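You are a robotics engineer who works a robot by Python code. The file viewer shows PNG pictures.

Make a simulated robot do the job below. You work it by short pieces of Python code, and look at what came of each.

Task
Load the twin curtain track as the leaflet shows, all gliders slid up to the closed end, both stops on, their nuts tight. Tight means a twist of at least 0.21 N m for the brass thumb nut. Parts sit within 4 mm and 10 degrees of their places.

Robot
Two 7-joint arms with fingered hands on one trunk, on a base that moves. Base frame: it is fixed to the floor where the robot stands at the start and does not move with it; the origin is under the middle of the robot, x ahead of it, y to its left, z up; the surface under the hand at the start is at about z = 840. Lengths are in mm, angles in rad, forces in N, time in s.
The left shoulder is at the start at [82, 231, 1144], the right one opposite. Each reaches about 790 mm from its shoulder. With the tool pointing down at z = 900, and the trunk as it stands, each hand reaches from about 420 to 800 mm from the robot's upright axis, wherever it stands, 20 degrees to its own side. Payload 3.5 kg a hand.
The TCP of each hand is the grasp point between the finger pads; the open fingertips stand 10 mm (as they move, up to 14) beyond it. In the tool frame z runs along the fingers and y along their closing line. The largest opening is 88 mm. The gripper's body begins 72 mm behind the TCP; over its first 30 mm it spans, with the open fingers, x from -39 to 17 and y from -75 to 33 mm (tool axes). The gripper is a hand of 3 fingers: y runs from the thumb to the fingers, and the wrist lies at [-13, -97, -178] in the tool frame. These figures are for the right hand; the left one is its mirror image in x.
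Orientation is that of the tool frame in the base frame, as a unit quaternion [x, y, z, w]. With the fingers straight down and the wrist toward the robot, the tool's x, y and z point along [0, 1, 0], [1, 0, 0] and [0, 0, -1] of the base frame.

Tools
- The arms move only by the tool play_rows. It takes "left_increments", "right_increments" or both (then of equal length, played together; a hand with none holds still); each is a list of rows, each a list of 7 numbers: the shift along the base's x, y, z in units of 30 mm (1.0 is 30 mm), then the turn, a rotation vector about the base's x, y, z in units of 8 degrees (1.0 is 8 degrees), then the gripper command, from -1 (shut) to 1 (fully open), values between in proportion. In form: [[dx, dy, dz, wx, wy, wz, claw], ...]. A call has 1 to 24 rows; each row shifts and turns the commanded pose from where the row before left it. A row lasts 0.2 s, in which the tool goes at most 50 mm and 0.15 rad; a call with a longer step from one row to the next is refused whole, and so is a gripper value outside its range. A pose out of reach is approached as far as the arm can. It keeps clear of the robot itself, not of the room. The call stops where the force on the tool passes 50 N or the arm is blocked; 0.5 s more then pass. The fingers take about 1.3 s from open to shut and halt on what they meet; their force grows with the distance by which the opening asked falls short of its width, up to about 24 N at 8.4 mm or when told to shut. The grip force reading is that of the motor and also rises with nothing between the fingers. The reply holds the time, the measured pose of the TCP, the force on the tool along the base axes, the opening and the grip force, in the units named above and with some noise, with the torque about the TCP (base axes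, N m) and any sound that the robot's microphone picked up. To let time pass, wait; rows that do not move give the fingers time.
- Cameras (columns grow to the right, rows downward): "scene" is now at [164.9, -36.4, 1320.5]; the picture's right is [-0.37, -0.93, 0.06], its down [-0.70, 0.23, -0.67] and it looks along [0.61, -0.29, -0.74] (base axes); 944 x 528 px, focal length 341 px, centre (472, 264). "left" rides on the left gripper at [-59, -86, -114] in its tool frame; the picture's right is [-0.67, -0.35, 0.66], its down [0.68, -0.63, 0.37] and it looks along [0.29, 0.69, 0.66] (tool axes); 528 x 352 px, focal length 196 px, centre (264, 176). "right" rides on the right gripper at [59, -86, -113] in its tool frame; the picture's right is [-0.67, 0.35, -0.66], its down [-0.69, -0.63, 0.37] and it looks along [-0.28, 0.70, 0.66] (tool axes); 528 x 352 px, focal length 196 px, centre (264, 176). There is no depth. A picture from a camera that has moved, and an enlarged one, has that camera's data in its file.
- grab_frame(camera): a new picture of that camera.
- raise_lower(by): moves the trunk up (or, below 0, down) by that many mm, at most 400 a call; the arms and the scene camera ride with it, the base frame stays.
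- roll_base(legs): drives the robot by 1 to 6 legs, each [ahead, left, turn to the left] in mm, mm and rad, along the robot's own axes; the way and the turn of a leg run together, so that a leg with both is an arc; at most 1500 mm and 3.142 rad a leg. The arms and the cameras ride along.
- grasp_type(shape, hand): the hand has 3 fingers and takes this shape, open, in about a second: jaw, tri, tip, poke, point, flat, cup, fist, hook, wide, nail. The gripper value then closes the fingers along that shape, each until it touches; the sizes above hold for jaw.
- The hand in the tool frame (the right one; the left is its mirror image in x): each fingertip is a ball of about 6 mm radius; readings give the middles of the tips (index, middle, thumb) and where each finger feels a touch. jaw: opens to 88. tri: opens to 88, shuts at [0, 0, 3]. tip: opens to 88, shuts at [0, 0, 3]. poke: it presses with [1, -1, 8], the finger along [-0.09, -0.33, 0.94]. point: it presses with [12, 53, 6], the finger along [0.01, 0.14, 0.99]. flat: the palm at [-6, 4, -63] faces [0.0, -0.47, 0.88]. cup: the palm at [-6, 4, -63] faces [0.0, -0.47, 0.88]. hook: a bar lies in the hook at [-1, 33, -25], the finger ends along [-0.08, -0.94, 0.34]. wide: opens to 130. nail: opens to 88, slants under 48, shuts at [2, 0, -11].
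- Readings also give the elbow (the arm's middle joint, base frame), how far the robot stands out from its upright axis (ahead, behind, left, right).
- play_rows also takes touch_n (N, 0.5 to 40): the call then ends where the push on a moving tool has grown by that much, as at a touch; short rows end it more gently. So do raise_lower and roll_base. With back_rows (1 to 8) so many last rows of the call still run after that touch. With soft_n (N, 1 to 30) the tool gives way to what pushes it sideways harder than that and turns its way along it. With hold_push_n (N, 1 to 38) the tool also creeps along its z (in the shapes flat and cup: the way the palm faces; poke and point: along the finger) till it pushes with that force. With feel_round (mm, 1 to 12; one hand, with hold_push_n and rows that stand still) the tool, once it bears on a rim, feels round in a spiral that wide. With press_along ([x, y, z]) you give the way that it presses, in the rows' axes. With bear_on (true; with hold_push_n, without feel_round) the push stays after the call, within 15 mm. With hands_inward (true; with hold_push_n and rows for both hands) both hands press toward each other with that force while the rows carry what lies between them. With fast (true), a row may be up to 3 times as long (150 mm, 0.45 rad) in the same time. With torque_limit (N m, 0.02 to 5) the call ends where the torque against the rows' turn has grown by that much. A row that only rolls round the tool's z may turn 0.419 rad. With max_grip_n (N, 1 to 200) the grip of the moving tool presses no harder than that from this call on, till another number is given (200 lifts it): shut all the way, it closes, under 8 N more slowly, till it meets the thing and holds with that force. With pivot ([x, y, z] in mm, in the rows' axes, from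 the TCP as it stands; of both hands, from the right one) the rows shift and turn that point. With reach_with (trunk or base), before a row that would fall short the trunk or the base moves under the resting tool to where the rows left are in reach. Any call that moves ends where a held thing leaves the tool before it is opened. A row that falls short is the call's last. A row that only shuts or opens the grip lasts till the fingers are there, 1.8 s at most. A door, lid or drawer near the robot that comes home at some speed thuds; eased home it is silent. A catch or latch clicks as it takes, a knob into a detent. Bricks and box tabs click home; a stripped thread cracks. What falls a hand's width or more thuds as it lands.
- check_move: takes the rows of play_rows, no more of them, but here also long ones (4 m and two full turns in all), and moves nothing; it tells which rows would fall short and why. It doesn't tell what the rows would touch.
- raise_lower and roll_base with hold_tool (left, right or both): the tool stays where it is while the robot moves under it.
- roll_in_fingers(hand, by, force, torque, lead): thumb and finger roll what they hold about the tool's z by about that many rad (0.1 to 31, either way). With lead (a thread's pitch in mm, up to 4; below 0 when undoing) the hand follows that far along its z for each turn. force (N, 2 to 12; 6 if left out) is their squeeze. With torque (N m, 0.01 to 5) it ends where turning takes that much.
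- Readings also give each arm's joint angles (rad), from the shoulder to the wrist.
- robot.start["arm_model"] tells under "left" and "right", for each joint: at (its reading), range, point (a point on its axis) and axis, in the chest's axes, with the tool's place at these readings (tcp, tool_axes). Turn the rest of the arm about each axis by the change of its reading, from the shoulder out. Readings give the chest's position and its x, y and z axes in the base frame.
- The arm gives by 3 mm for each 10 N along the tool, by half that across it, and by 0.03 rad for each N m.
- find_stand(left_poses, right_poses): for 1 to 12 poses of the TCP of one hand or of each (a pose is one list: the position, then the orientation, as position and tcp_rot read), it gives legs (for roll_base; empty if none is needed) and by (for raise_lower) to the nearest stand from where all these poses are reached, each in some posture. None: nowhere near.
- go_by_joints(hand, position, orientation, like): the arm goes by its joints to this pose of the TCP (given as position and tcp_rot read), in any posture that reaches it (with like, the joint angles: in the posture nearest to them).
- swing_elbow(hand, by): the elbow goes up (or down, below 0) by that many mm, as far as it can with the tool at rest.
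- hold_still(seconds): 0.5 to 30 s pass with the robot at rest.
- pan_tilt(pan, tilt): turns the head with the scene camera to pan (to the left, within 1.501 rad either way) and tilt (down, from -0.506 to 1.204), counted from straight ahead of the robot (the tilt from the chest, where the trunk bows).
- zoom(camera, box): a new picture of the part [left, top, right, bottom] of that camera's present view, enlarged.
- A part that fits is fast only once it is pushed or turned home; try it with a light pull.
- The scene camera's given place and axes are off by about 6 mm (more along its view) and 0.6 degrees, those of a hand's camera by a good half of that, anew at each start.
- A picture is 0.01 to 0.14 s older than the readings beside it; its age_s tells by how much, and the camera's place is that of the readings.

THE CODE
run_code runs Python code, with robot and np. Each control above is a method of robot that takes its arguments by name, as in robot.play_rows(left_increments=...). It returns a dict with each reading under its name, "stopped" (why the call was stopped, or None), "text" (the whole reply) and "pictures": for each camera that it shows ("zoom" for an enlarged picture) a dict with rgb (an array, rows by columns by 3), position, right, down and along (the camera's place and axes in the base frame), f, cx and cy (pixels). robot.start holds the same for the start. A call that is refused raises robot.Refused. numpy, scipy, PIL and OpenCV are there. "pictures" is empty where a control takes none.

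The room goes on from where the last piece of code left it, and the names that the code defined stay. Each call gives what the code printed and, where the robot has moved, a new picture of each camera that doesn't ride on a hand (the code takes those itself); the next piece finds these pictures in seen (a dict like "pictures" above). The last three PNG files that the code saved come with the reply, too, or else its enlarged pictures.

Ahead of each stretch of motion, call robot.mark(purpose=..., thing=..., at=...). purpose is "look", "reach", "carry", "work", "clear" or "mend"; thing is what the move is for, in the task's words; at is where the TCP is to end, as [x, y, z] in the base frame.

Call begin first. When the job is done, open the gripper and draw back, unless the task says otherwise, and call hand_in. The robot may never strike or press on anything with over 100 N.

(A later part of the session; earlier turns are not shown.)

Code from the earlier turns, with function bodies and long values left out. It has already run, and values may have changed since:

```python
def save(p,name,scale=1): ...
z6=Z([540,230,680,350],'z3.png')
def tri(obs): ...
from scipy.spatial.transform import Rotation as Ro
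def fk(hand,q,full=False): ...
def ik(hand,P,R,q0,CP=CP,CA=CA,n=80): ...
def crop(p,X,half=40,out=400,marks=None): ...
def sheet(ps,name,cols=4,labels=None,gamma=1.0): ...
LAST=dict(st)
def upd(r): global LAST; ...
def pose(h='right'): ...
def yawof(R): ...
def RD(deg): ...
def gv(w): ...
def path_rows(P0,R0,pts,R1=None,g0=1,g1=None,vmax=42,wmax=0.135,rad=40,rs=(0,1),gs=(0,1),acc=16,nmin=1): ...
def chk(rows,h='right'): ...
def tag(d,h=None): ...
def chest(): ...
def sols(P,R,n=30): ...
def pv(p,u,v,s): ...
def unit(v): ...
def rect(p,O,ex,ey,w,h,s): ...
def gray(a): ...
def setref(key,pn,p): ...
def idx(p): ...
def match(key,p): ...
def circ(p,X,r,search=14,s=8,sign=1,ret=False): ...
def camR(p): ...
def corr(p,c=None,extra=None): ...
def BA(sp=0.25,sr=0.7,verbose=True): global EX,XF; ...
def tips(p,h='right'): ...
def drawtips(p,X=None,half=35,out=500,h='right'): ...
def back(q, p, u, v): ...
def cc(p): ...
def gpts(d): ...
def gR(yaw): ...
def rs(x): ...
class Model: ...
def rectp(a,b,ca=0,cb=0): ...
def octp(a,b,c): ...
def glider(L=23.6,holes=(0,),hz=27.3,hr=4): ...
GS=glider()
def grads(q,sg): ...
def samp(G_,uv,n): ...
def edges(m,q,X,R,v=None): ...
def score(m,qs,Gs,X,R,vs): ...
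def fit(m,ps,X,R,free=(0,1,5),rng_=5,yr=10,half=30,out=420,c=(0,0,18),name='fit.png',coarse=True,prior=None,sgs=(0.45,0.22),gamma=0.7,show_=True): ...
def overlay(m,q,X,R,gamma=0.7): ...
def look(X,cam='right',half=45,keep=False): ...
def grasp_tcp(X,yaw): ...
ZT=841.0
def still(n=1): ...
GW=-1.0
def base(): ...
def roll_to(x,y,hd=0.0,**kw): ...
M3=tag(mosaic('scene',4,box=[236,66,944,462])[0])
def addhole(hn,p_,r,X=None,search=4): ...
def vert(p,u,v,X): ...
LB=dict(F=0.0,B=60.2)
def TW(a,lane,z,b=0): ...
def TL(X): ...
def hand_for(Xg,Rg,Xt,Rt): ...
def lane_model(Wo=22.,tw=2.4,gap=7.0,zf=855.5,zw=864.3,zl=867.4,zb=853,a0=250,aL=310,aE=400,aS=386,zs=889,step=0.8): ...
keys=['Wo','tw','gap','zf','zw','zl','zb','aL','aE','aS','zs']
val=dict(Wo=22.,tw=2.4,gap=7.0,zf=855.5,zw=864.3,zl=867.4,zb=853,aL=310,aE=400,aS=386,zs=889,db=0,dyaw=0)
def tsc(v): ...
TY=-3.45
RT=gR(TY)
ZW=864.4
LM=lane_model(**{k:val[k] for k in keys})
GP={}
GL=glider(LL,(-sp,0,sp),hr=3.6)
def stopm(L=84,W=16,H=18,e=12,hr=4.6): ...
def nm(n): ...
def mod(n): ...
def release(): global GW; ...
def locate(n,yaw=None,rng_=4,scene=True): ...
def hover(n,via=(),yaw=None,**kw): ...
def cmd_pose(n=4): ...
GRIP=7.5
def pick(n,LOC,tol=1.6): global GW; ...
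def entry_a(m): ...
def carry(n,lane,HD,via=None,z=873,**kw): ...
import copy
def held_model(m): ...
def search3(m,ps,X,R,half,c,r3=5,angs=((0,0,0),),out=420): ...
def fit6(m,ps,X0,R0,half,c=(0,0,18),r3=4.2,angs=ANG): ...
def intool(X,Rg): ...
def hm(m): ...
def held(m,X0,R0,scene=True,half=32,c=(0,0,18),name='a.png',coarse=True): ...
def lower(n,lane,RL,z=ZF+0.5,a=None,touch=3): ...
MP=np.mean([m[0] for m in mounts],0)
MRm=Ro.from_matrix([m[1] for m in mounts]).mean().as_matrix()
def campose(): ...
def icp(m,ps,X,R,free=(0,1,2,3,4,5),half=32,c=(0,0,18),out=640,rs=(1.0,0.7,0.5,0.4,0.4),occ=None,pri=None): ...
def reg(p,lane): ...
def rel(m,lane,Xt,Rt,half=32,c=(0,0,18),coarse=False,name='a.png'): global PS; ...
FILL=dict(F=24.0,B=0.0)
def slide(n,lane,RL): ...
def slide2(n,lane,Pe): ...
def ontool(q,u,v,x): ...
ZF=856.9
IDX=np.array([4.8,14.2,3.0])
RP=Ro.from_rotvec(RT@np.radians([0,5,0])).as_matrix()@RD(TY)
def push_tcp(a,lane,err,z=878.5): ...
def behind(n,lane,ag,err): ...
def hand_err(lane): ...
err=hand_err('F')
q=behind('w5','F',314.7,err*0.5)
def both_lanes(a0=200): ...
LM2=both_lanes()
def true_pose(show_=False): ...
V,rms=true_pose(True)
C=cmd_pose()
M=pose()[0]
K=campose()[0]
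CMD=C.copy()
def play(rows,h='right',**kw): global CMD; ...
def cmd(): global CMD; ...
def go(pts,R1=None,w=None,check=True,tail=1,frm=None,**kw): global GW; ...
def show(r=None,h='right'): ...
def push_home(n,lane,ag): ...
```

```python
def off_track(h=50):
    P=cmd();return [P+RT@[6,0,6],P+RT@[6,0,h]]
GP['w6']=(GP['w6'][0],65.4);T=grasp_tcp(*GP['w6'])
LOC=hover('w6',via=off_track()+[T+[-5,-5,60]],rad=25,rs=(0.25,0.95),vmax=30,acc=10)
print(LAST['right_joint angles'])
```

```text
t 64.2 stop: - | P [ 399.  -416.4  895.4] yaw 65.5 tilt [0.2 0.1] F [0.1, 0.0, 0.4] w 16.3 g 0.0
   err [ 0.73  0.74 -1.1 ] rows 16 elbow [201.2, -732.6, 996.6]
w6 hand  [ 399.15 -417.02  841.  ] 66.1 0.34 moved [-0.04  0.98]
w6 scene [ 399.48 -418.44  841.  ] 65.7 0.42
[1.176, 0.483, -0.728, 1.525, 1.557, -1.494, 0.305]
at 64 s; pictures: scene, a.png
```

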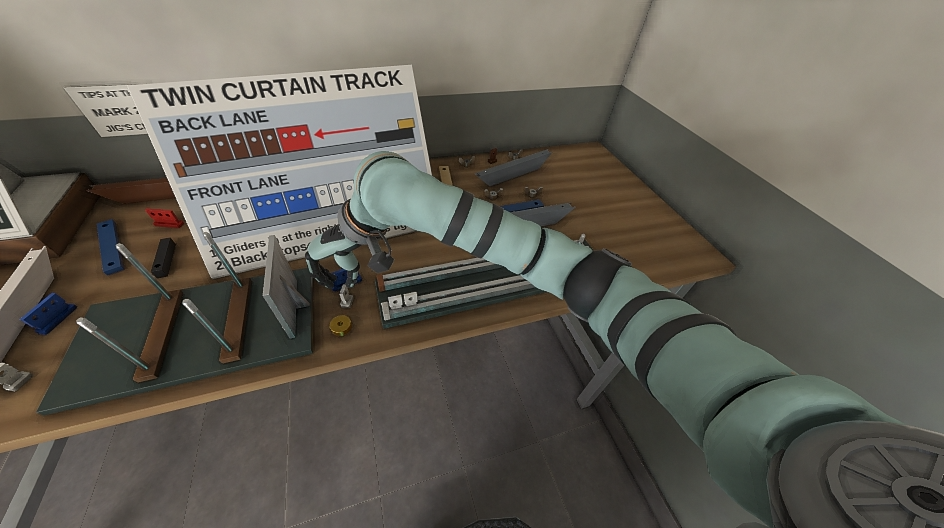

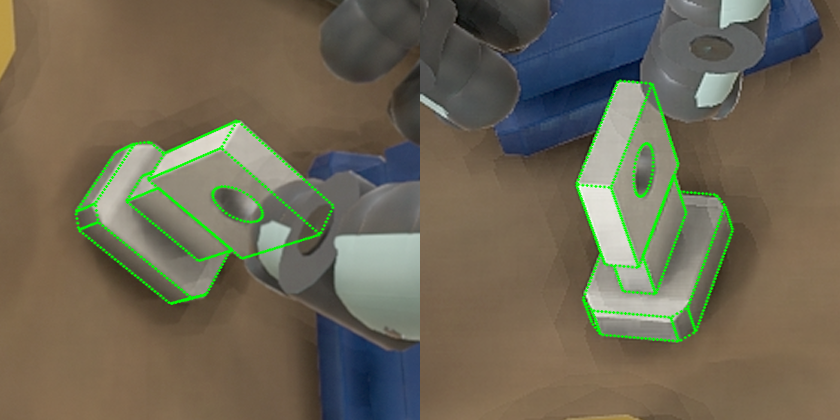

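```python
GOFF=np.array([-1.8,-0.4,0]);GH=23.2
def locate(n,yaw=None,rng_=4,scene=True):
    X0,y0=GP[n];y0=y0 if yaw is None else yaw;m=mod(n);h=32 if m is GS else 42
    p=look(X0+[0,0,18],half=h+6)
    X,R,sc,o1=fit(m,[p],X0,gR(y0),rng_=rng_,yr=5,half=h,show_=False)
    X,R,rms,o1=icp(m,[p],X,R,free=(0,1,2,5),half=h)
    K,Rk,_=campose();Xc=cmd()+(X-K)
    print(n,'hand ',X,'from cmd',Xc,'%.1f'%yawof(R),'%.2f %.2f'%(sc,rms),'moved',(X-X0)[:2])
    X2,R2,sc2,o2=fit(m,[look(X0+[0,0,18],'scene',half=h)],np.r_[X[:2],ZT],R,rng_=2,yr=0,half=h,show_=False,out=500);print(n,'scene',X2,'%.1f'%yawof(R2),'%.2f'%sc2);o1+=o2
    sheet(o1,'a.png',2)
    y=yawof(R);y+=360*round((y0-y)/360)
    Xe=(X+Xc)/2 if sc2<0.25 or np.linalg.norm(X2-X)>3 else (X+Xc+X2)/3
    return np.r_[Xe[:2],ZT],y,sc
def close(n,X,y,tol=1.5):
    global GW
    m=mod(n);h=32 if m is GS else 42;p=look(X+[0,0,18],half=h+6)
    X2,R2,sc,o=fit(m,[p],X,gR(y),rng_=3,yr=2.5,half=h,show_=False);X2,R2,rms,o=icp(m,[p],X2,R2,free=(0,1,2,5),half=h);sheet(o,'a.png',1)
    K,R,_=campose();e=R.T@(X2+[0,0,GH]-K)-GOFF;print('off in tool axes',e,'score %.2f'%sc)
    if abs(e[1])>tol or abs(e[0])>2.2 or abs(e[2])>2.5: print('NOT CLOSED');return None
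    GW=-1.0;play(still(1),max_grip_n=GRIP);print(LAST['right_fingertips'])
    return held(m,X2,R2,half=h)
def pick(n,LOC,tol=1.5):
    X,y,sc=LOC;T=grasp_tcp(X,y);P=cmd();GP[n]=(X,y)
    go([np.r_[T[:2],P[2]-8],T],RD(y),acc=8,vmax=12,rad=5,rs=(0,0.6))
    return close(n,X,y,tol)
LOC=locate('w6');HD=pick('w6',LOC)
```

```text
w6 hand  [ 398.47 -417.56  842.48] from cmd [ 399.57 -418.63  842.36] 66.1 0.34 0.10 moved [-0.73  0.44]
w6 scene [ 399.48 -418.45  841.  ] 65.5 0.39
t 65.6 stop: - | P [ 399.3 -417.4  862.8] yaw 66.1 tilt [ 0.2 -0. ] F [-0.1, 0.1, 1.5] w 16.3 g 0.0
   err [ 1.61 -0.28 -1.4 ] rows 5 elbow [192.9, -730.4, 978.9]
off in tool axes [ 0.91  0.8  -1.11] score 0.34
t 66.7 stop: - | P [ 399.3 -417.2  863. ] yaw 66.1 tilt [ 0.2 -0. ] F [-0.4, -0.5, 0.6] w 0.2 g 7.3
   > right_mean force: [0.07, 0.08, 0.28]
   > right_touch: [[4.5, 1.3, 4.3], [-10.0, 2.0, 2.9], [0.4, -4.3, 3.1]]
[[5.1, 5.1, 3.5], [-9.0, 6.8, 3.3], [0.2, -8.9, 2.8]]
held, score 0.40
    in tool [ 0.73 -4.51 19.95] [-1.05  0.66  5.46]
at 67 s; pictures: scene, a.png
```

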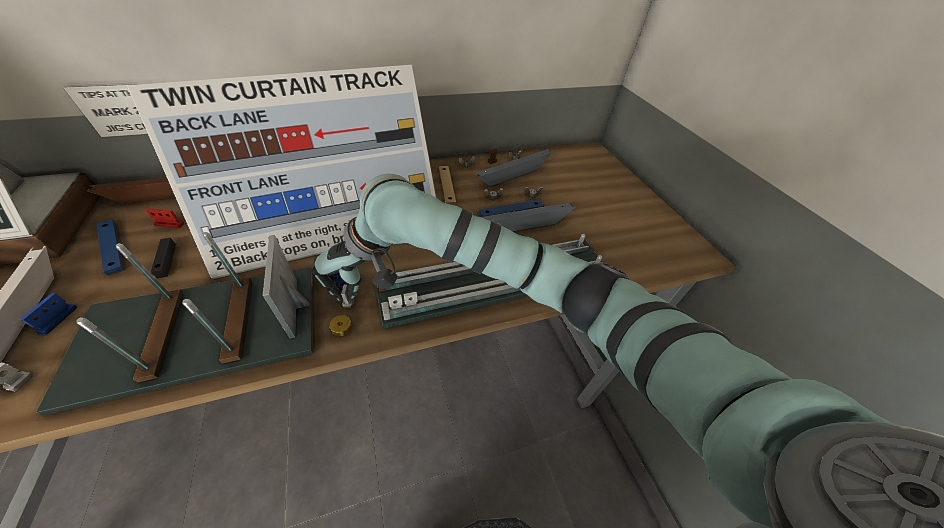

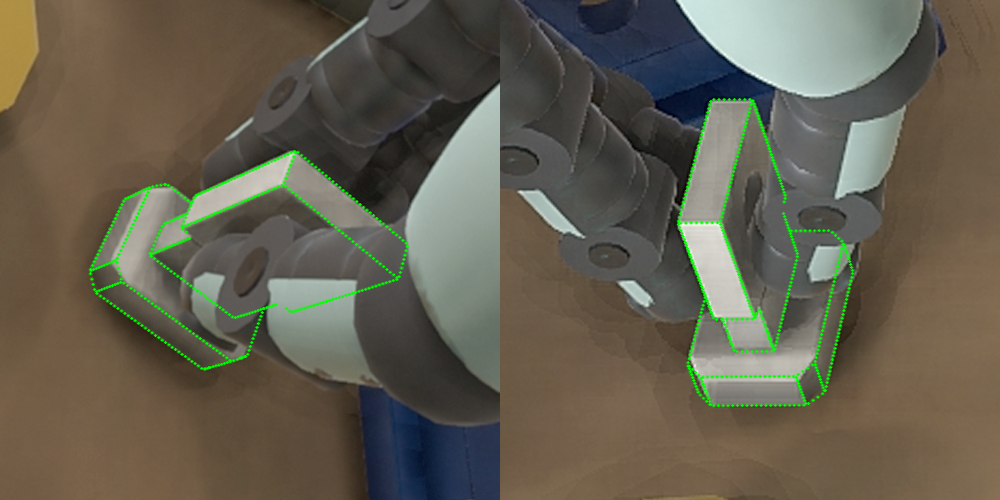

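```python
def entry_a(m): return 331 if m is GS else 344
def reg(p,lane):
    X0=TW(0,lane,0);hand=p['cam']=='right'
    X,R,sc,ov=fit(LM,[p],X0,RT,free=(0,1),half=55,out=800,c=(340,0,862),coarse=True,rng_=3.5 if hand else 1.4,yr=0,sgs=(0.4,),show_=False)
    X,R,rms,ov=icp(LM,[p],X,RT,free=(0,1),half=55,c=(340,0,862),out=900,rs=(0.7,0.5))
    q=dict(p);q['position']=p['position']-(X-X0);return q,RT.T@(X-X0),ov[0]
RL=carry('w6','F',HD,z=869);print(LAST['right_fingertips'],LAST['right_joint angles'])
```

```text
t 71.5 stop: - | P [ 328.2 -812.   888.5] yaw -8.8 tilt [ 0.8 -0.4] F [0.3, 0.0, 0.2] w 0.1 g 7.5
   > right_mean force: [-0.05, -0.12, -0.14]
   > right_touch: [[4.7, 1.5, 3.9], [-10.1, 3.0, 2.8], [1.1, -4.5, 2.2]]
   err [-2.43 -0.27 -0.54] rows 18 elbow [-11.0, -966.3, 1077.7]
lane shift hand [0.14 1.03] scene [0.2  0.24] | part a,b,z [332.87  -0.15 868.18] rot [-3.3  -1.22 -0.81] score 0.36 rms 0.13
    in tool [-0.61 -2.04 20.29] [-4.07 -1.07  4.52]
[[6.3, 5.0, 3.9], [-9.0, 6.8, 3.3], [-0.4, -7.5, 2.9]] [0.356, 1.45, -0.269, 2.117, 1.258, -1.332, 1.34]
at 71 s; pictures: scene, a.png
```

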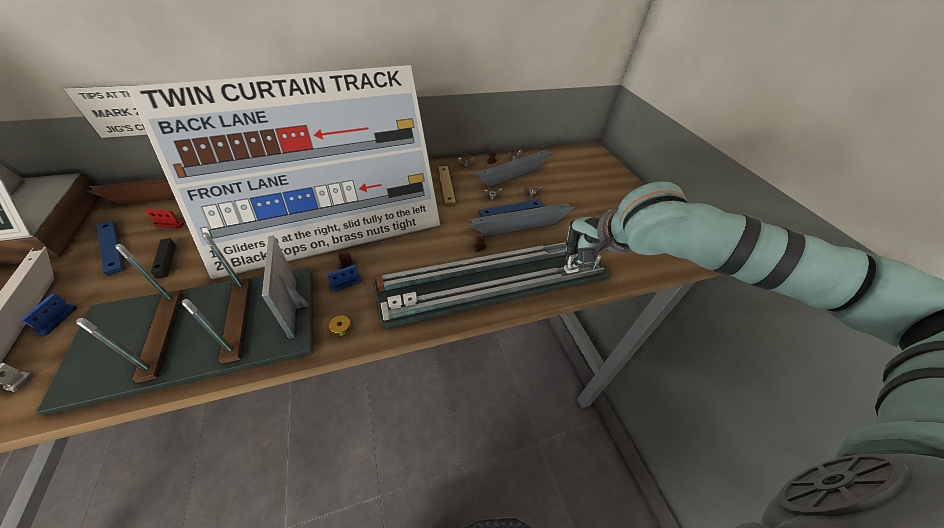

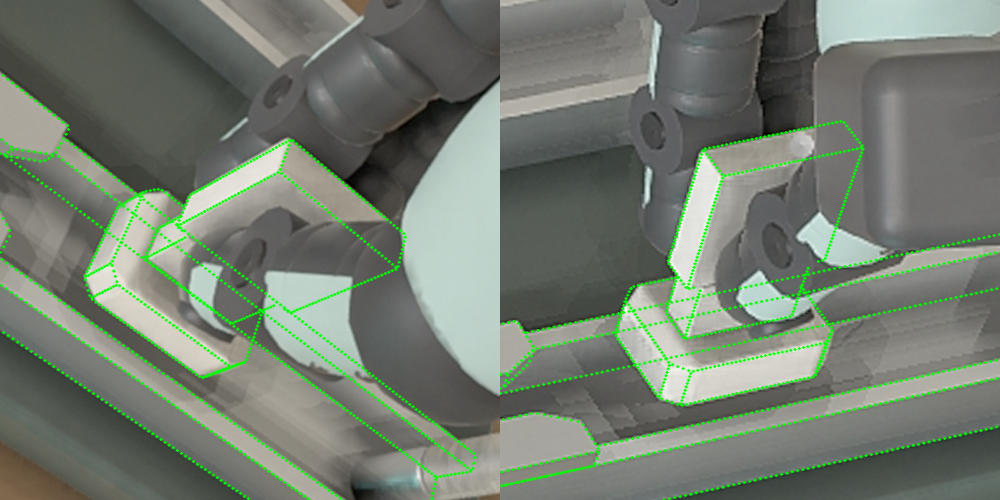

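```python
def lower(n,lane,RL,z=858.2,a=None,touch=4):
    m=mod(n);Xt,Rt=RL[:2];Th,Rh=hand_for(TW(RL[2][0] if a is None else a,lane,z),RT,Xt,Rt);P,R=pose()
    Tm=Th.copy();Tm[2]=P[2]-max(0.3,(RL[2][2]-ZW)-3)
    go([Tm,Th],Rh,acc=2,vmax=4,rad=0.5,rs=(0,0.35),touch_n=touch,tail=1,frm=P)
    return rel(m,lane,Xt,Rt,half=32 if m is GS else 42)
RL=lower('w6','F',RL)
```

```text
t 72.7 stop: stopped in row 4 (right hand): the force on the tool changed by as much as was asked; the  | P [ 328.5 -811.2  886.9] yaw -8.2 tilt [3.8 0.3] F [-0.2, -0.5, -0.2] w 0.3 g 7.8
   > right_touch: [[4.1, 1.7, 3.4], [-9.8, 1.6, 2.6], [1.6, -4.1, 2.0]]
   err [1.35 1.15 8.31] rows 4 elbow [-24.1, -967.8, 1076.6]
lane shift hand [-0.59  0.21] scene [0.29 0.1 ] | part a,b,z [332.8    2.12 864.91] rot [2.79 0.83 1.17] score 0.36 rms 0.12
    in tool [-1.58 -1.12 21.94] [-1.05  0.3   5.91]
at 73 s; pictures: scene, a.png
```

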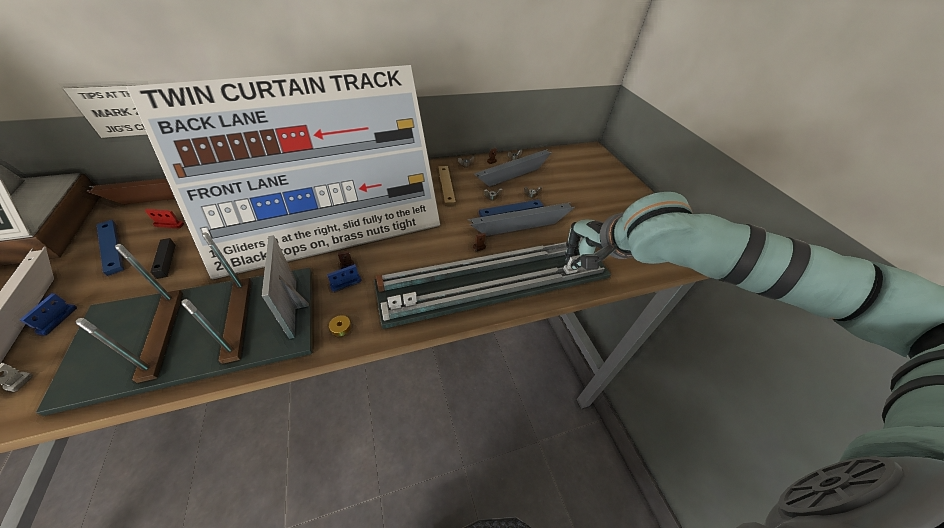

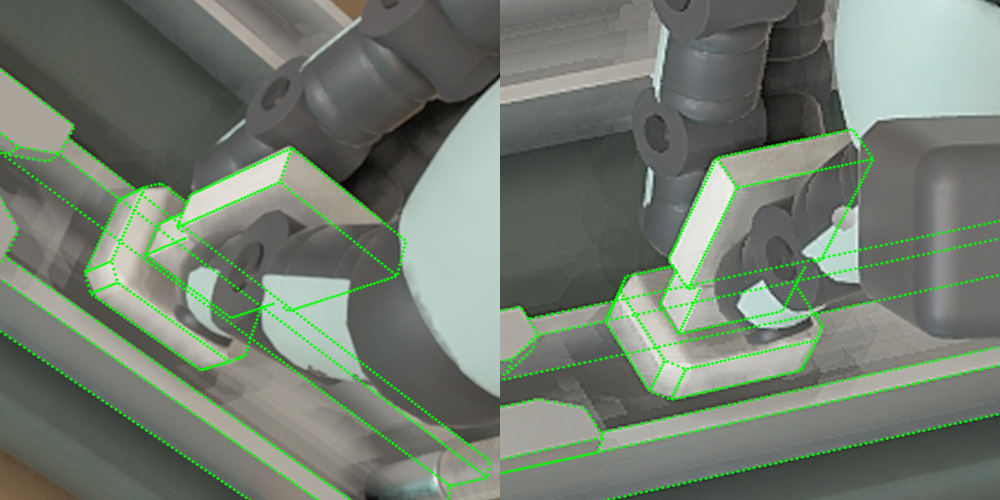

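```python
def nudge(n,lane,RL,z=858.2,touch=4,over=0.2,yaw=True,dz0=-0.3):
    m=mod(n);Xt,Rt,L,rv=RL;P,R=pose();db=-L[1]-np.sign(L[1])*min(over,abs(L[1]))
    Rh=Ro.from_euler('z',-rv[2],degrees=True).as_matrix()@R if yaw and abs(rv[2])>1.8 else R
    D=(R-Rh)@Xt;dz=min(dz0,-(L[2]-ZW-2.5))
    T1=P+D+RT@[0,db,dz];T2=P+D+RT@[0,db,z-L[2]];rv_=Ro.from_matrix(Rh@R.T).as_rotvec(degrees=True)/8
    k=max(2,int(np.ceil((T1[2]-T2[2])/3.5)))
    rows=[[*((T1-P)/30),*rv_,GW],[0,0,0,0,0,0,GW]]+[[*((T2-T1)/30/k),0,0,0,GW]]*k+still(1)
    play(rows,touch_n=touch)
    return rel(m,lane,Xt,Rt,half=32 if m is GS else 42)
RL=nudge('w6','F',RL)
```

```text
t 73.9 stop: - | P [ 326.5 -812.6  879.6] yaw -8.1 tilt [3.8 0.5] F [0.5, -0.2, 0.7] w 0.3 g 7.5
   > right_touch: [[4.9, 0.4, 3.0], [-8.9, 1.7, 2.9], [0.8, -4.4, 3.5]]
lane shift hand [-0.4   1.11] scene [0.27 0.22] | part a,b,z [333.69  -0.27 858.39] rot [ 3.16 -1.51  3.87] score 0.28 rms 0.12
    in tool [-1.04 -1.59 21.14] [-0.59 -2.1   8.6 ]
at 74 s; pictures: scene, a.png
```

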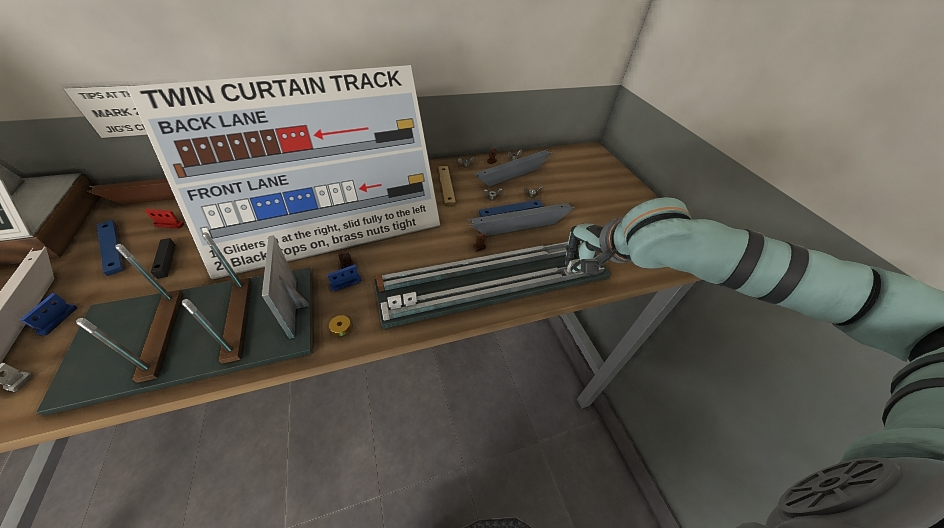

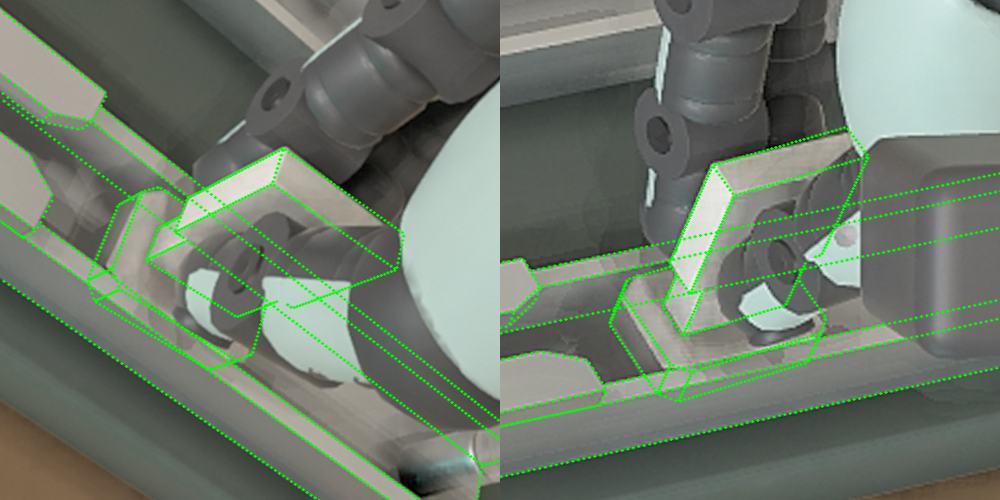

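```python
def behind(n,lane,ag):
    m=mod(n);h=9.9 if m is GS else 23.9;P=cmd()
    T1=push_tcp(ag+h+6+3.5,lane,0);T0=P+RT@[TL(T1)[0]-TL(P)[0],0,0];T0[2]=(T0[2]+T1[2])/2
    go([T0,T1],RP,acc=8,vmax=12,rad=5,rs=(0.25,1),tail=0)
def finish(n,lane,RL):
    ag=RL[2][0]
    robot.mark(purpose='work',thing='slide the '+nm(n)+' to the closed end',at=push_tcp(FILL[lane]+28,lane,0).tolist())
    release();behind(n,lane,ag)
    m=mod(n);X0=TW(ag,lane,ZF);X,R,sc,ov=fit(hm(m),[look(X0+[0,0,22],half=40)],X0,RT,rng_=3,yr=0,half=38,name='b.png');L=TL(X)-[0,LB[lane],0];print('stands at',L,'%.2f'%sc)
    if sc<0.2 or abs(L[1])>2.5: print('CHECK');return False
    return push_home(n,lane,L[0])
finish('w6','F',RL)
```

```text
t 75.3 stop: - | P [ 326.5 -812.6  879.6] yaw -8.1 tilt [3.8 0.3] F [1.0, -1.6, -0.6] w 19.3 g 0.1
   > right_mean force: [0.32, 0.18, 0.38]
t 76.8 stop: - | P [ 312.1 -837.4  880. ] yaw -3.4 tilt [0.6 5.1] F [0.5, 0.6, 0.6] w 18.9 g 0.1
   err [ 0.98 -0.58 -1.07] rows 5 elbow [-48.3, -974.2, 1108.3]
stands at [334.72  -0.12 856.9 ] 0.42
t 78.9 stop: - | P [ 314.2 -797.6  880.7] yaw -3.4 tilt [0.6 5.1] F [-0.3, 0.7, -0.7] w 18.9 g 0.1
   err [ 0.72  0.1  -0.37] rows 9 elbow [-28.4, -970.4, 1088.1]
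t 82.2 stop: - | P [ 325.6 -563.2  880.2] yaw -3.3 tilt [0.1 5. ] F [0.0, 0.0, -0.6] w 18.9 g 0.1
   err [-1.9   1.92 -0.87] rows 13 elbow [135.1, -852.1, 990.3]
t 83.9 stop: stopped in row 5 (right hand): the force on the tool changed by as much as was asked; the  | P [ 327.2 -556.4  880.9] yaw -3.6 tilt [0.1 5.1] F [0.1, -1.8, 0.1] w 18.9 g 0.0
   > right_touch: [[8.7, 14.8, 3.4], -, -]
   err [-0.97 -2.26 -0.17] rows 5 elbow [141.0, -843.4, 984.4]
ball at [ 72.24  -0.53 878.28] expected 75.9
at 84 s; pictures: scene, b.png, a.png
```

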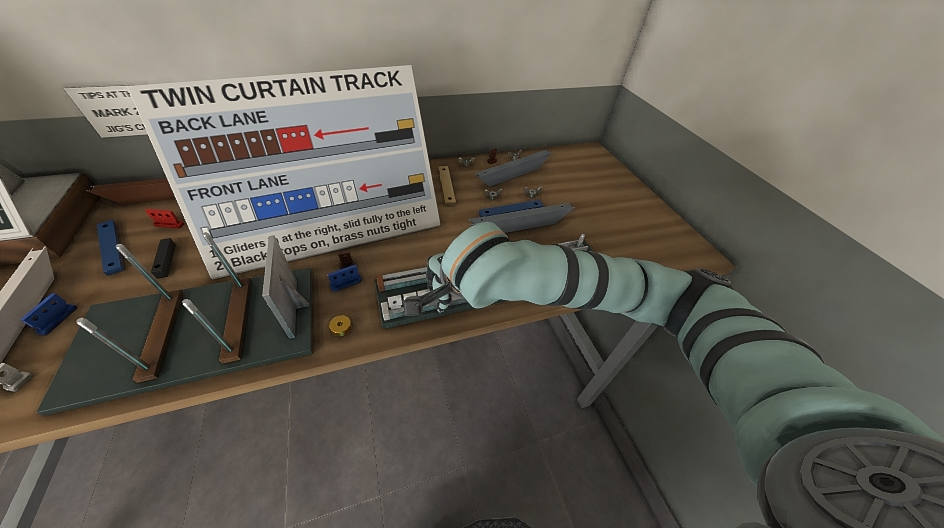

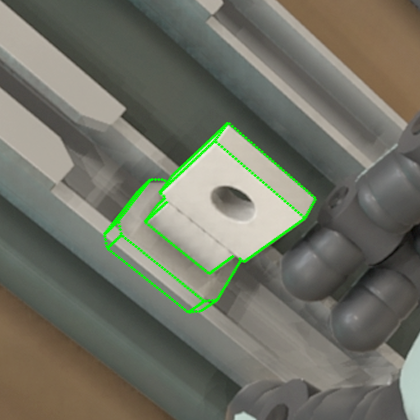

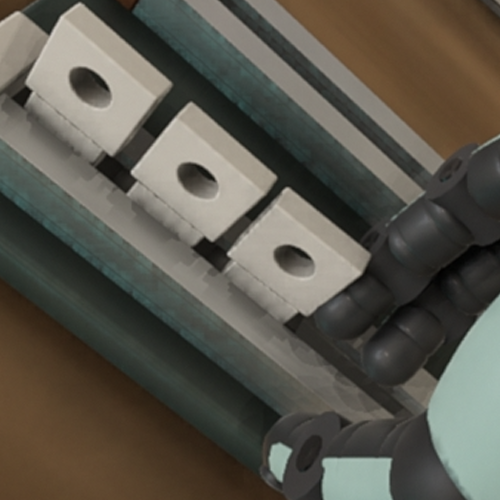

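```python
Z6=corr(dict(z6,cam='scene'));k=1/0.6
for a,b in [((460,299),(65,548)),((478,293),(80,545)),((283,50),(80,404)),((298,49),(94,404))]: print(tri([(Z6,*a),(cc(M3),b[0]*k,b[1]*k)]))
P,R=pose();Xc=P+R@[60,-92,-118];ps=look(Xc,'scene',half=45);q=crop(ps,Xc,45,600);q3=crop(cc(M3),np.array(M3['st']['right_position'])+Ro.from_quat(M3['st']['right_tcp_rot']).as_matrix()@[60,-92,-118],45,600)
for q_,P_,R_ in ((q,P,R),(q3,np.array(M3['st']['right_position']),Ro.from_quat(M3['st']['right_tcp_rot']).as_matrix())):
    Rc=R_@MRm;O=P_+R_@MP;m=Model([(rectp(30,26),-24,2)]);q_['rgb']=overlay(m,q_,O,Rc)['rgb']
sheet([q,q3],'a.png',2)
cs=np.array([[a,b,c] for a in(-15,15) for b in(-13,13) for c in(-24,2)])@MRm.T+MP;print(cs.min(0),cs.max(0))
```

```text
(array([ 349.38, -330.65,  959.17]), array([0.02, 0.02]))
(array([ 349.47, -337.78,  958.94]), array([0.08, 0.08]))
(array([ 463.7 , -337.66,  960.14]), array([0.13, 0.13]))
(array([ 463.96, -344.87,  958.14]), array([0.24, 0.24]))
[  38.32 -115.77 -144.24] [ 83.66 -70.9  -97.87]
at 84 s; pictures: a.png
```

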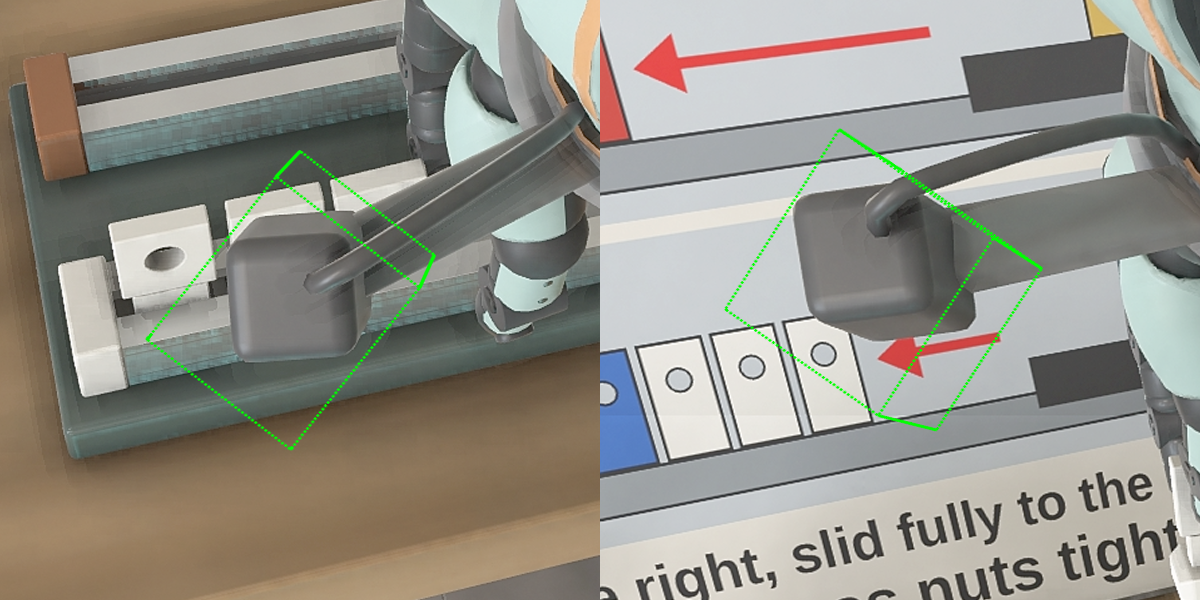

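```python
GH=24.0
def hover(n,via=(),yaw=None,**kw):
    X,y=GP[n];y=y if yaw is None else yaw;GP[n]=(X,y);T=grasp_tcp(X,y)
    robot.mark(purpose='reach',thing=nm(n),at=T.tolist())
    go(list(via)+[np.r_[T[:2],897]],RD(y),**kw)
    return locate(n)
T=grasp_tcp(*GP['bl2'])
LOC=hover('bl2',via=off_track()+[np.r_[T[:2]-5,930]],rad=25,rs=(0.25,0.95),vmax=30,acc=10)
if LOC[2]>0.25: HD=pick('bl2',LOC)
```

```text
t 86.5 stop: - | P [ 442.8 -419.6  897.4] yaw 10.4 tilt [-0.1  0.1] F [0.7, 0.2, 0.8] w 18.8 g 0.2
   err [1.07 0.98 0.4 ] rows 12 elbow [216.0, -699.7, 1018.3]
bl2 hand  [ 442.5  -422.96  840.53] from cmd [ 441.73 -422.82  839.73] 9.9 0.28 0.11 moved [ 0.84 -0.53]
bl2 scene [ 441.79 -422.72  841.  ] 10.0 0.34
t 87.8 stop: - | P [ 442.9 -419.5  863. ] yaw 9.7 tilt [-0.1  0.1] F [-0.3, 0.1, -0.2] w 18.8 g 0.2
   err [ 0.81  1.49 -2.  ] rows 5 elbow [206.4, -698.6, 1000.8]
off in tool axes [-0.46  0.5   0.65] score 0.23
t 89.3 stop: - | P [ 443.  -419.6  863.3] yaw 9.7 tilt [-0.1  0.1] F [0.4, 0.3, 1.3] w 0.0 g 7.5
   > right_mean force: [-0.04, -0.02, 0.38]
   > right_touch: [[3.7, -2.5, 3.0], [-9.6, 0.2, 3.1], [0.3, -6.6, 2.8]]
[[5.8, 2.3, 2.8], [-10.8, 4.1, 3.5], [-0.5, -10.9, 3.1]]
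held, score 0.28
    in tool [-3.59 -3.68 22.81] [ 0.64 -0.    7.33]
at 89 s; pictures: scene, a.png
```

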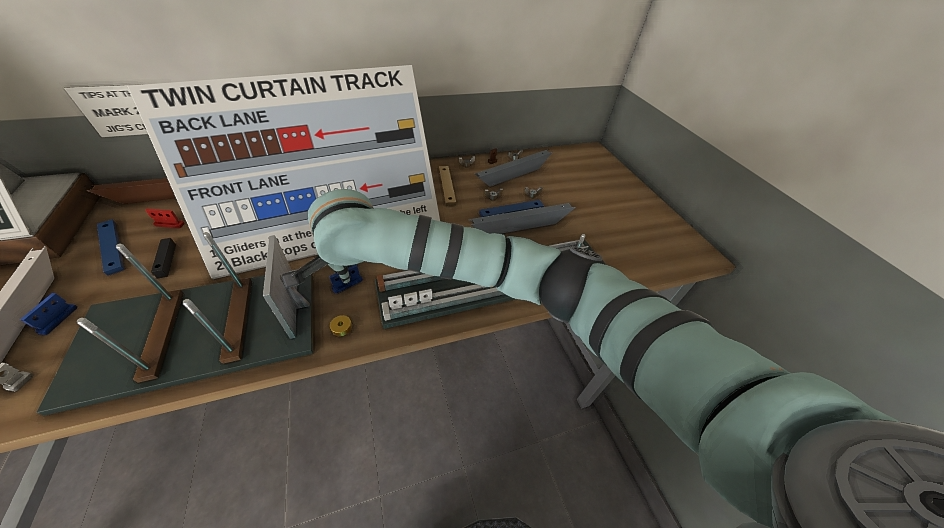

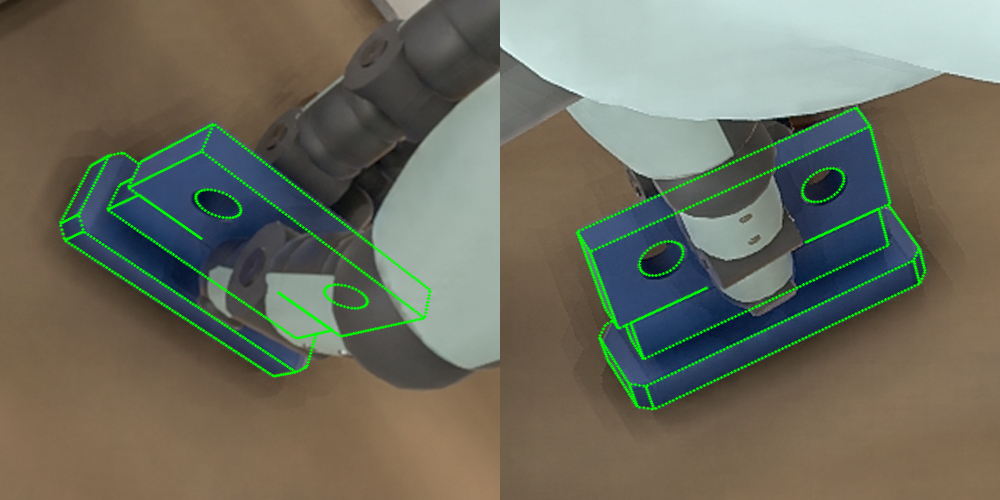

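```python
ROLL=6.0
def RG(roll=ROLL): return RT@Ro.from_euler('x',roll,degrees=True).as_matrix()
def carry(n,lane,HD,via=None,z=870,zt=945,**kw):
    m=mod(n);Xt,Rt=HD;Th,Rh=hand_for(TW(entry_a(m),lane,z,2.0),RG(),Xt,Rt);P=cmd()
    robot.mark(purpose='carry',thing=nm(n)+' to the '+('front' if lane=='F' else 'back')+' lane',at=(Th-[0,0,z-ZF]).tolist())
    if via is None: via=[np.r_[P[:2],zt]]
    a=dict(rad=35,rs=(0.15,0.85),tail=2,vmax=42,acc=12);a.update(kw)
    go(list(via)+[np.r_[Th[:2],zt],Th],Rh,**a)
    return rel(m,lane,Xt,Rt,half=32 if m is GS else 42,coarse=True)
def dip(n,lane,RL,z=858.4,touch=6):
    m=mod(n);Xt,Rt,L,rv=RL;P,R=pose()
    cor=np.zeros(3)
    if abs(rv[2])>(2.0 if m is GS else 1.0): cor[2]=-rv[2]
    if abs(rv[1])>(3.0 if m is GS else 1.2): cor[1]=-rv[1]
    if not 3.5<rv[0]<10: cor[0]=ROLL-rv[0]
    Rc=Ro.from_rotvec(RT@np.radians(cor));D=(R-Rc.as_matrix()@R)@Xt;roll=rv[0]+cor[0];zc=ZW-6.4*np.sin(np.radians(roll))-0.2
    da=entry_a(m)-L[0];da=da if abs(da)>3 else 0
    pts=[D+RT@[da,2.2-L[1],min(0,zc+3-L[2])]]+[D+RT@[da,b-L[1],zz-L[2]] for b,zz in((2.2,zc),(0.5,zc-0.2),(-1.3,zc-0.6),(-1.1,zc-2.5),(-0.6,z))]
    rows=[];prev=np.zeros(3)
    for i,p_ in enumerate(pts): rows.append([*((p_-prev)/30),*(Rc.as_rotvec(degrees=True)/8*(i==0)),GW]);prev=p_
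    play(rows+still(1),touch_n=touch)
    return rel(m,lane,Xt,Rt,half=32 if m is GS else 42)
RL=carry('bl2','F',HD)
```

```text
t 93.8 stop: - | P [ 331.3 -821.1  893.2] yaw -10.7 tilt [ 5.7 -0.5] F [-0.1, -0.3, 0.2] w 0.0 g 7.5
   > right_mean force: [-0.05, 0.16, -0.21]
   > right_touch: [[6.6, -0.2, 4.1], [-9.3, -1.4, 3.6], [2.6, -5.8, 3.4]]
   err [ 1.31 -0.38  0.11] rows 16 elbow [-29.5, -970.5, 1068.3]
lane shift hand [-0.18 -0.35] scene [0.25 0.09] | part a,b,z [342.16   2.84 870.36] rot [  4.07  -0.65 -10.23] score 0.30 rms 0.12
    in tool [-1.47 -4.58 22.48] [-1.6  -1.16 -3.  ]
at 94 s; pictures: scene, a.png
```

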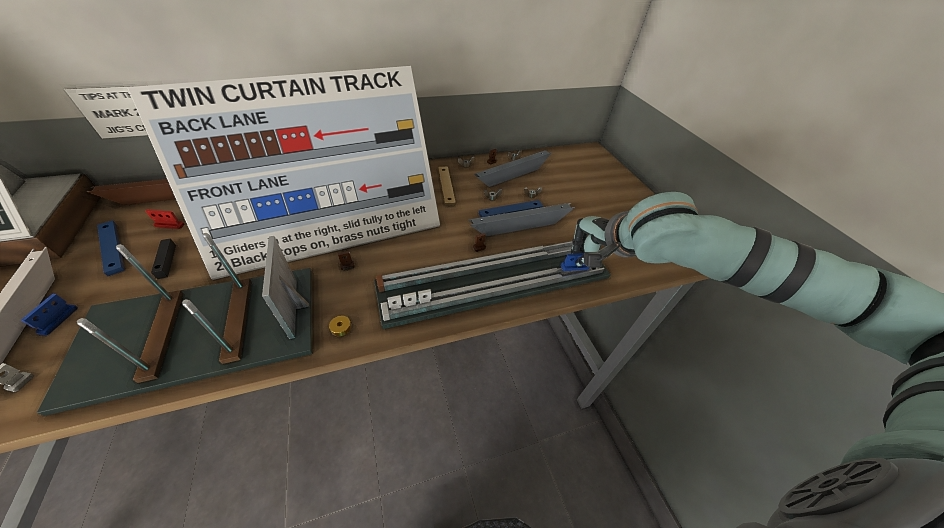

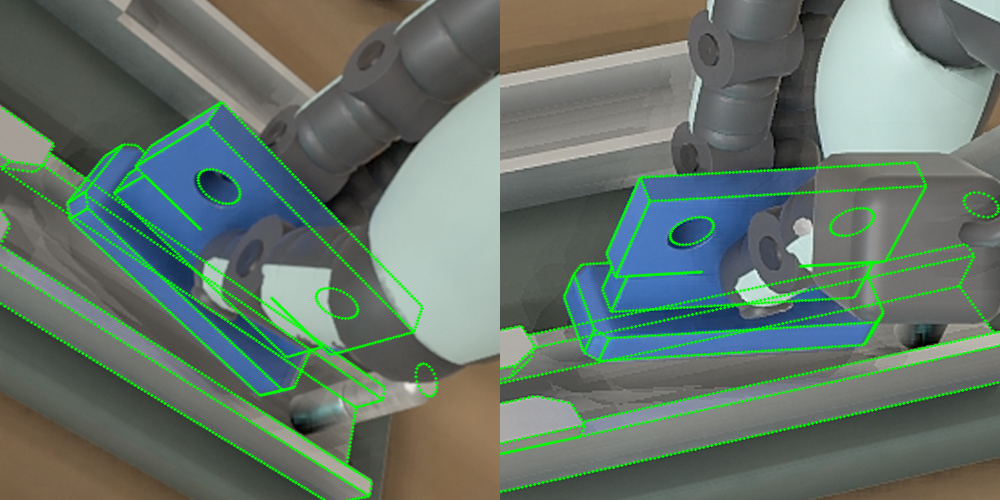

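```python
def align(n,lane,RL,z=868):
    m=mod(n);Xt,Rt=RL[:2];Th,Rh=hand_for(TW(entry_a(m),lane,z,2.0),RG(),Xt,Rt);P,R=pose()
    go([Th],Rh,acc=4,vmax=6,wmax=0.07,tail=1,frm=P)
    return rel(m,lane,Xt,Rt,half=32 if m is GS else 42)
RL=align('bl2','F',RL);print(LAST['right_fingertips'])
```

```text
t 95.0 stop: - | P [ 328.3 -823.1  890.3] yaw -0.6 tilt [7.4 0.7] F [0.0, -0.1, 0.1] w 0.0 g 6.8
   > right_touch: [[5.9, -0.8, 3.3], [-8.6, -0.1, 3.0], [1.1, -6.2, 3.0]]
   err [-1.11 -0.58 -0.61] rows 4 elbow [-46.1, -972.0, 1077.7]
lane shift hand [0.94 0.5 ] scene [0.28 0.23] | part a,b,z [343.16   0.87 868.88] rot [5.53 0.19 0.52] score 0.29 rms 0.12
    in tool [ 0.04 -4.27 21.04] [-1.83 -0.87 -2.32]
[[4.9, 4.2, 3.6], [-9.4, 3.7, 3.5], [1.2, -9.5, 2.7]]
at 95 s; pictures: scene, a.png
```

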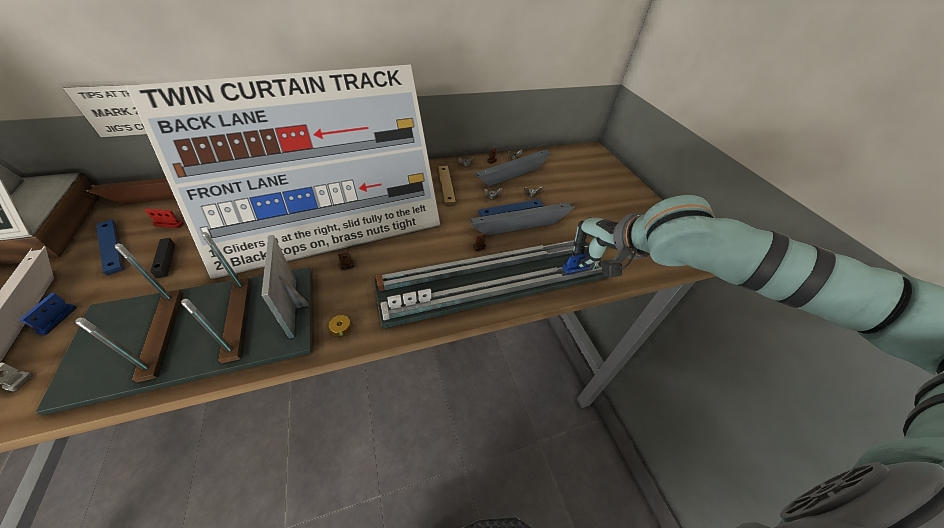

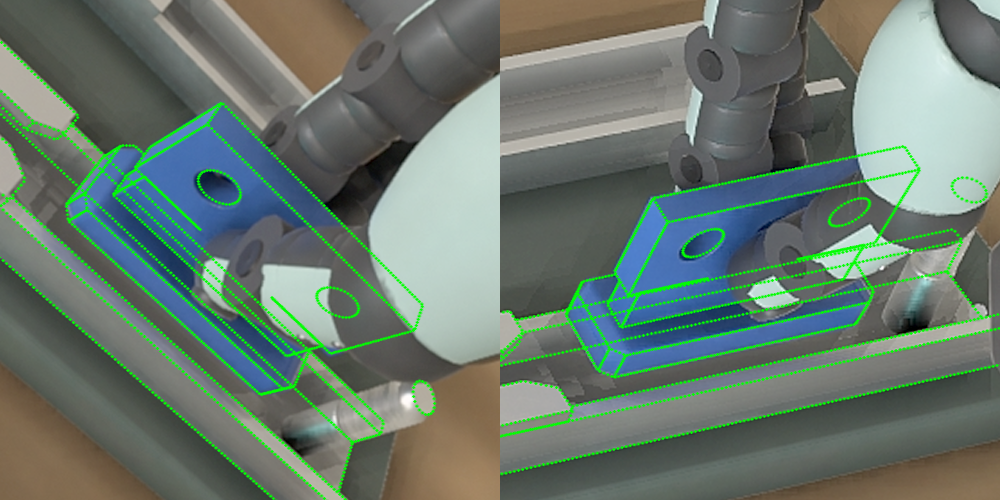

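```python
def dip(n,lane,RL,z=858.2,touch=6):
    m=mod(n);Xt,Rt,L,rv=RL;P,R=pose()
    cor=np.zeros(3)
    if abs(rv[2])>(2.0 if m is GS else 1.0): cor[2]=-rv[2]
    if abs(rv[1])>(3.0 if m is GS else 1.2): cor[1]=-rv[1]
    if not 3<rv[0]<10: cor[0]=ROLL-rv[0]
    Rc=Ro.from_rotvec(RT@np.radians(cor));D=(R-Rc.as_matrix()@R)@Xt;roll=rv[0]+cor[0];zc=ZW-6.4*np.sin(np.radians(roll))-0.2
    da=entry_a(m)-L[0];da=da if abs(da)>3 else 0;b0=np.clip(L[1],1.2,2.5) if not cor.any() else 2.0
    pts=[D+RT@[da,b0-L[1],min(0,zc+3-L[2])]]+[D+RT@[da,b-L[1],zz-L[2]] for b,zz in((b0,zc),(b0/2-0.6,zc-0.2),(-1.2,zc-0.6),(-1.0,zc-2.5),(-0.6,z))]
    rows=[];prev=np.zeros(3)
    for i,p_ in enumerate(pts): rows.append([*((p_-prev)/30),*(Rc.as_rotvec(degrees=True)/8*(i==0)),GW]);prev=p_
    play(rows+still(1),touch_n=touch)
    return rel(m,lane,Xt,Rt,half=32 if m is GS else 42)
RL=dip('bl2','F',RL)
```

```text
t 96.9 stop: stopped in row 7 (right hand): the force on the tool changed by as much as was asked; the  | P [ 326.2 -821.5  884.8] yaw -0.8 tilt [7.4 0.6] F [-0.1, -0.1, 2.0] w 0.0 g 7.4
   > right_touch: [[6.2, -0.3, 4.4], [-9.0, -0.6, 3.3], [-0.5, -5.6, 0.7]]
lane shift hand [ 0.46 -0.62] scene [0.21 0.08] | part a,b,z [342.61   1.56 863.74] rot [13.25  0.39  0.89] score 0.27 rms 0.12
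    in tool [-0.99 -1.45 21.04] [ 5.81 -0.73 -1.73]
at 97 s; pictures: scene, a.png
```

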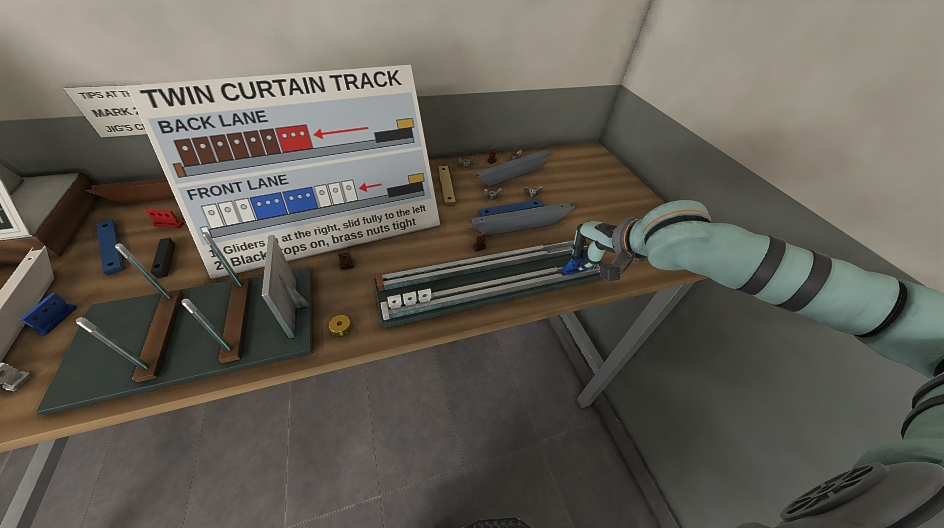

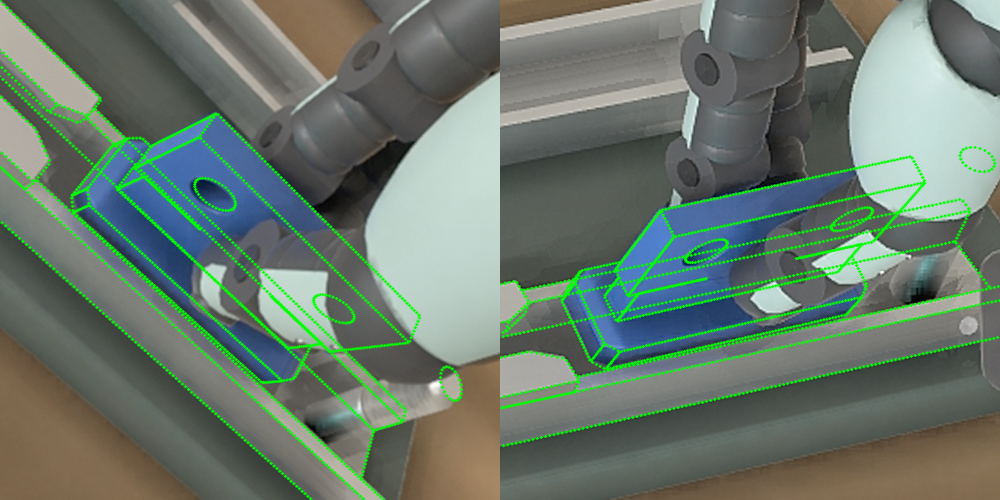

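```python
def step(ds,rots=None,**kw):
    rows=[[*(RT@np.array(d,float)/30),*(RT@np.array(rots[i],float)/8 if rots else [0,0,0]),GW] for i,d in enumerate(ds)]
    return play(rows+still(1),**kw)
robot.mark(purpose='mend',thing='blue glider caught on the lane wall',at=(pose()[0]+[-1,0,-6]).tolist())
step([[0,0,1.5],[0,-1.3,0]])
RL=rel(GL,'F',*RL[:2],half=42)
```

```text
t 97.5 stop: - | P [ 326.6 -821.6  885.6] yaw -0.8 tilt [7.4 0.6] F [0.5, -0.3, -0.1] w 0.0 g 7.8
   > right_touch: [[4.6, -0.5, 4.4], [-9.2, 0.5, 3.6], [-0.2, -6.4, 2.7]]
lane shift hand [0.75 0.73] scene [0.24 0.16] | part a,b,z [343.38   0.7  862.92] rot [9.8  0.28 2.6 ] score 0.27 rms 0.12
    in tool [-1.64 -2.94 22.47] [ 2.35 -0.66 -0.05]
at 98 s; pictures: scene, a.png
```

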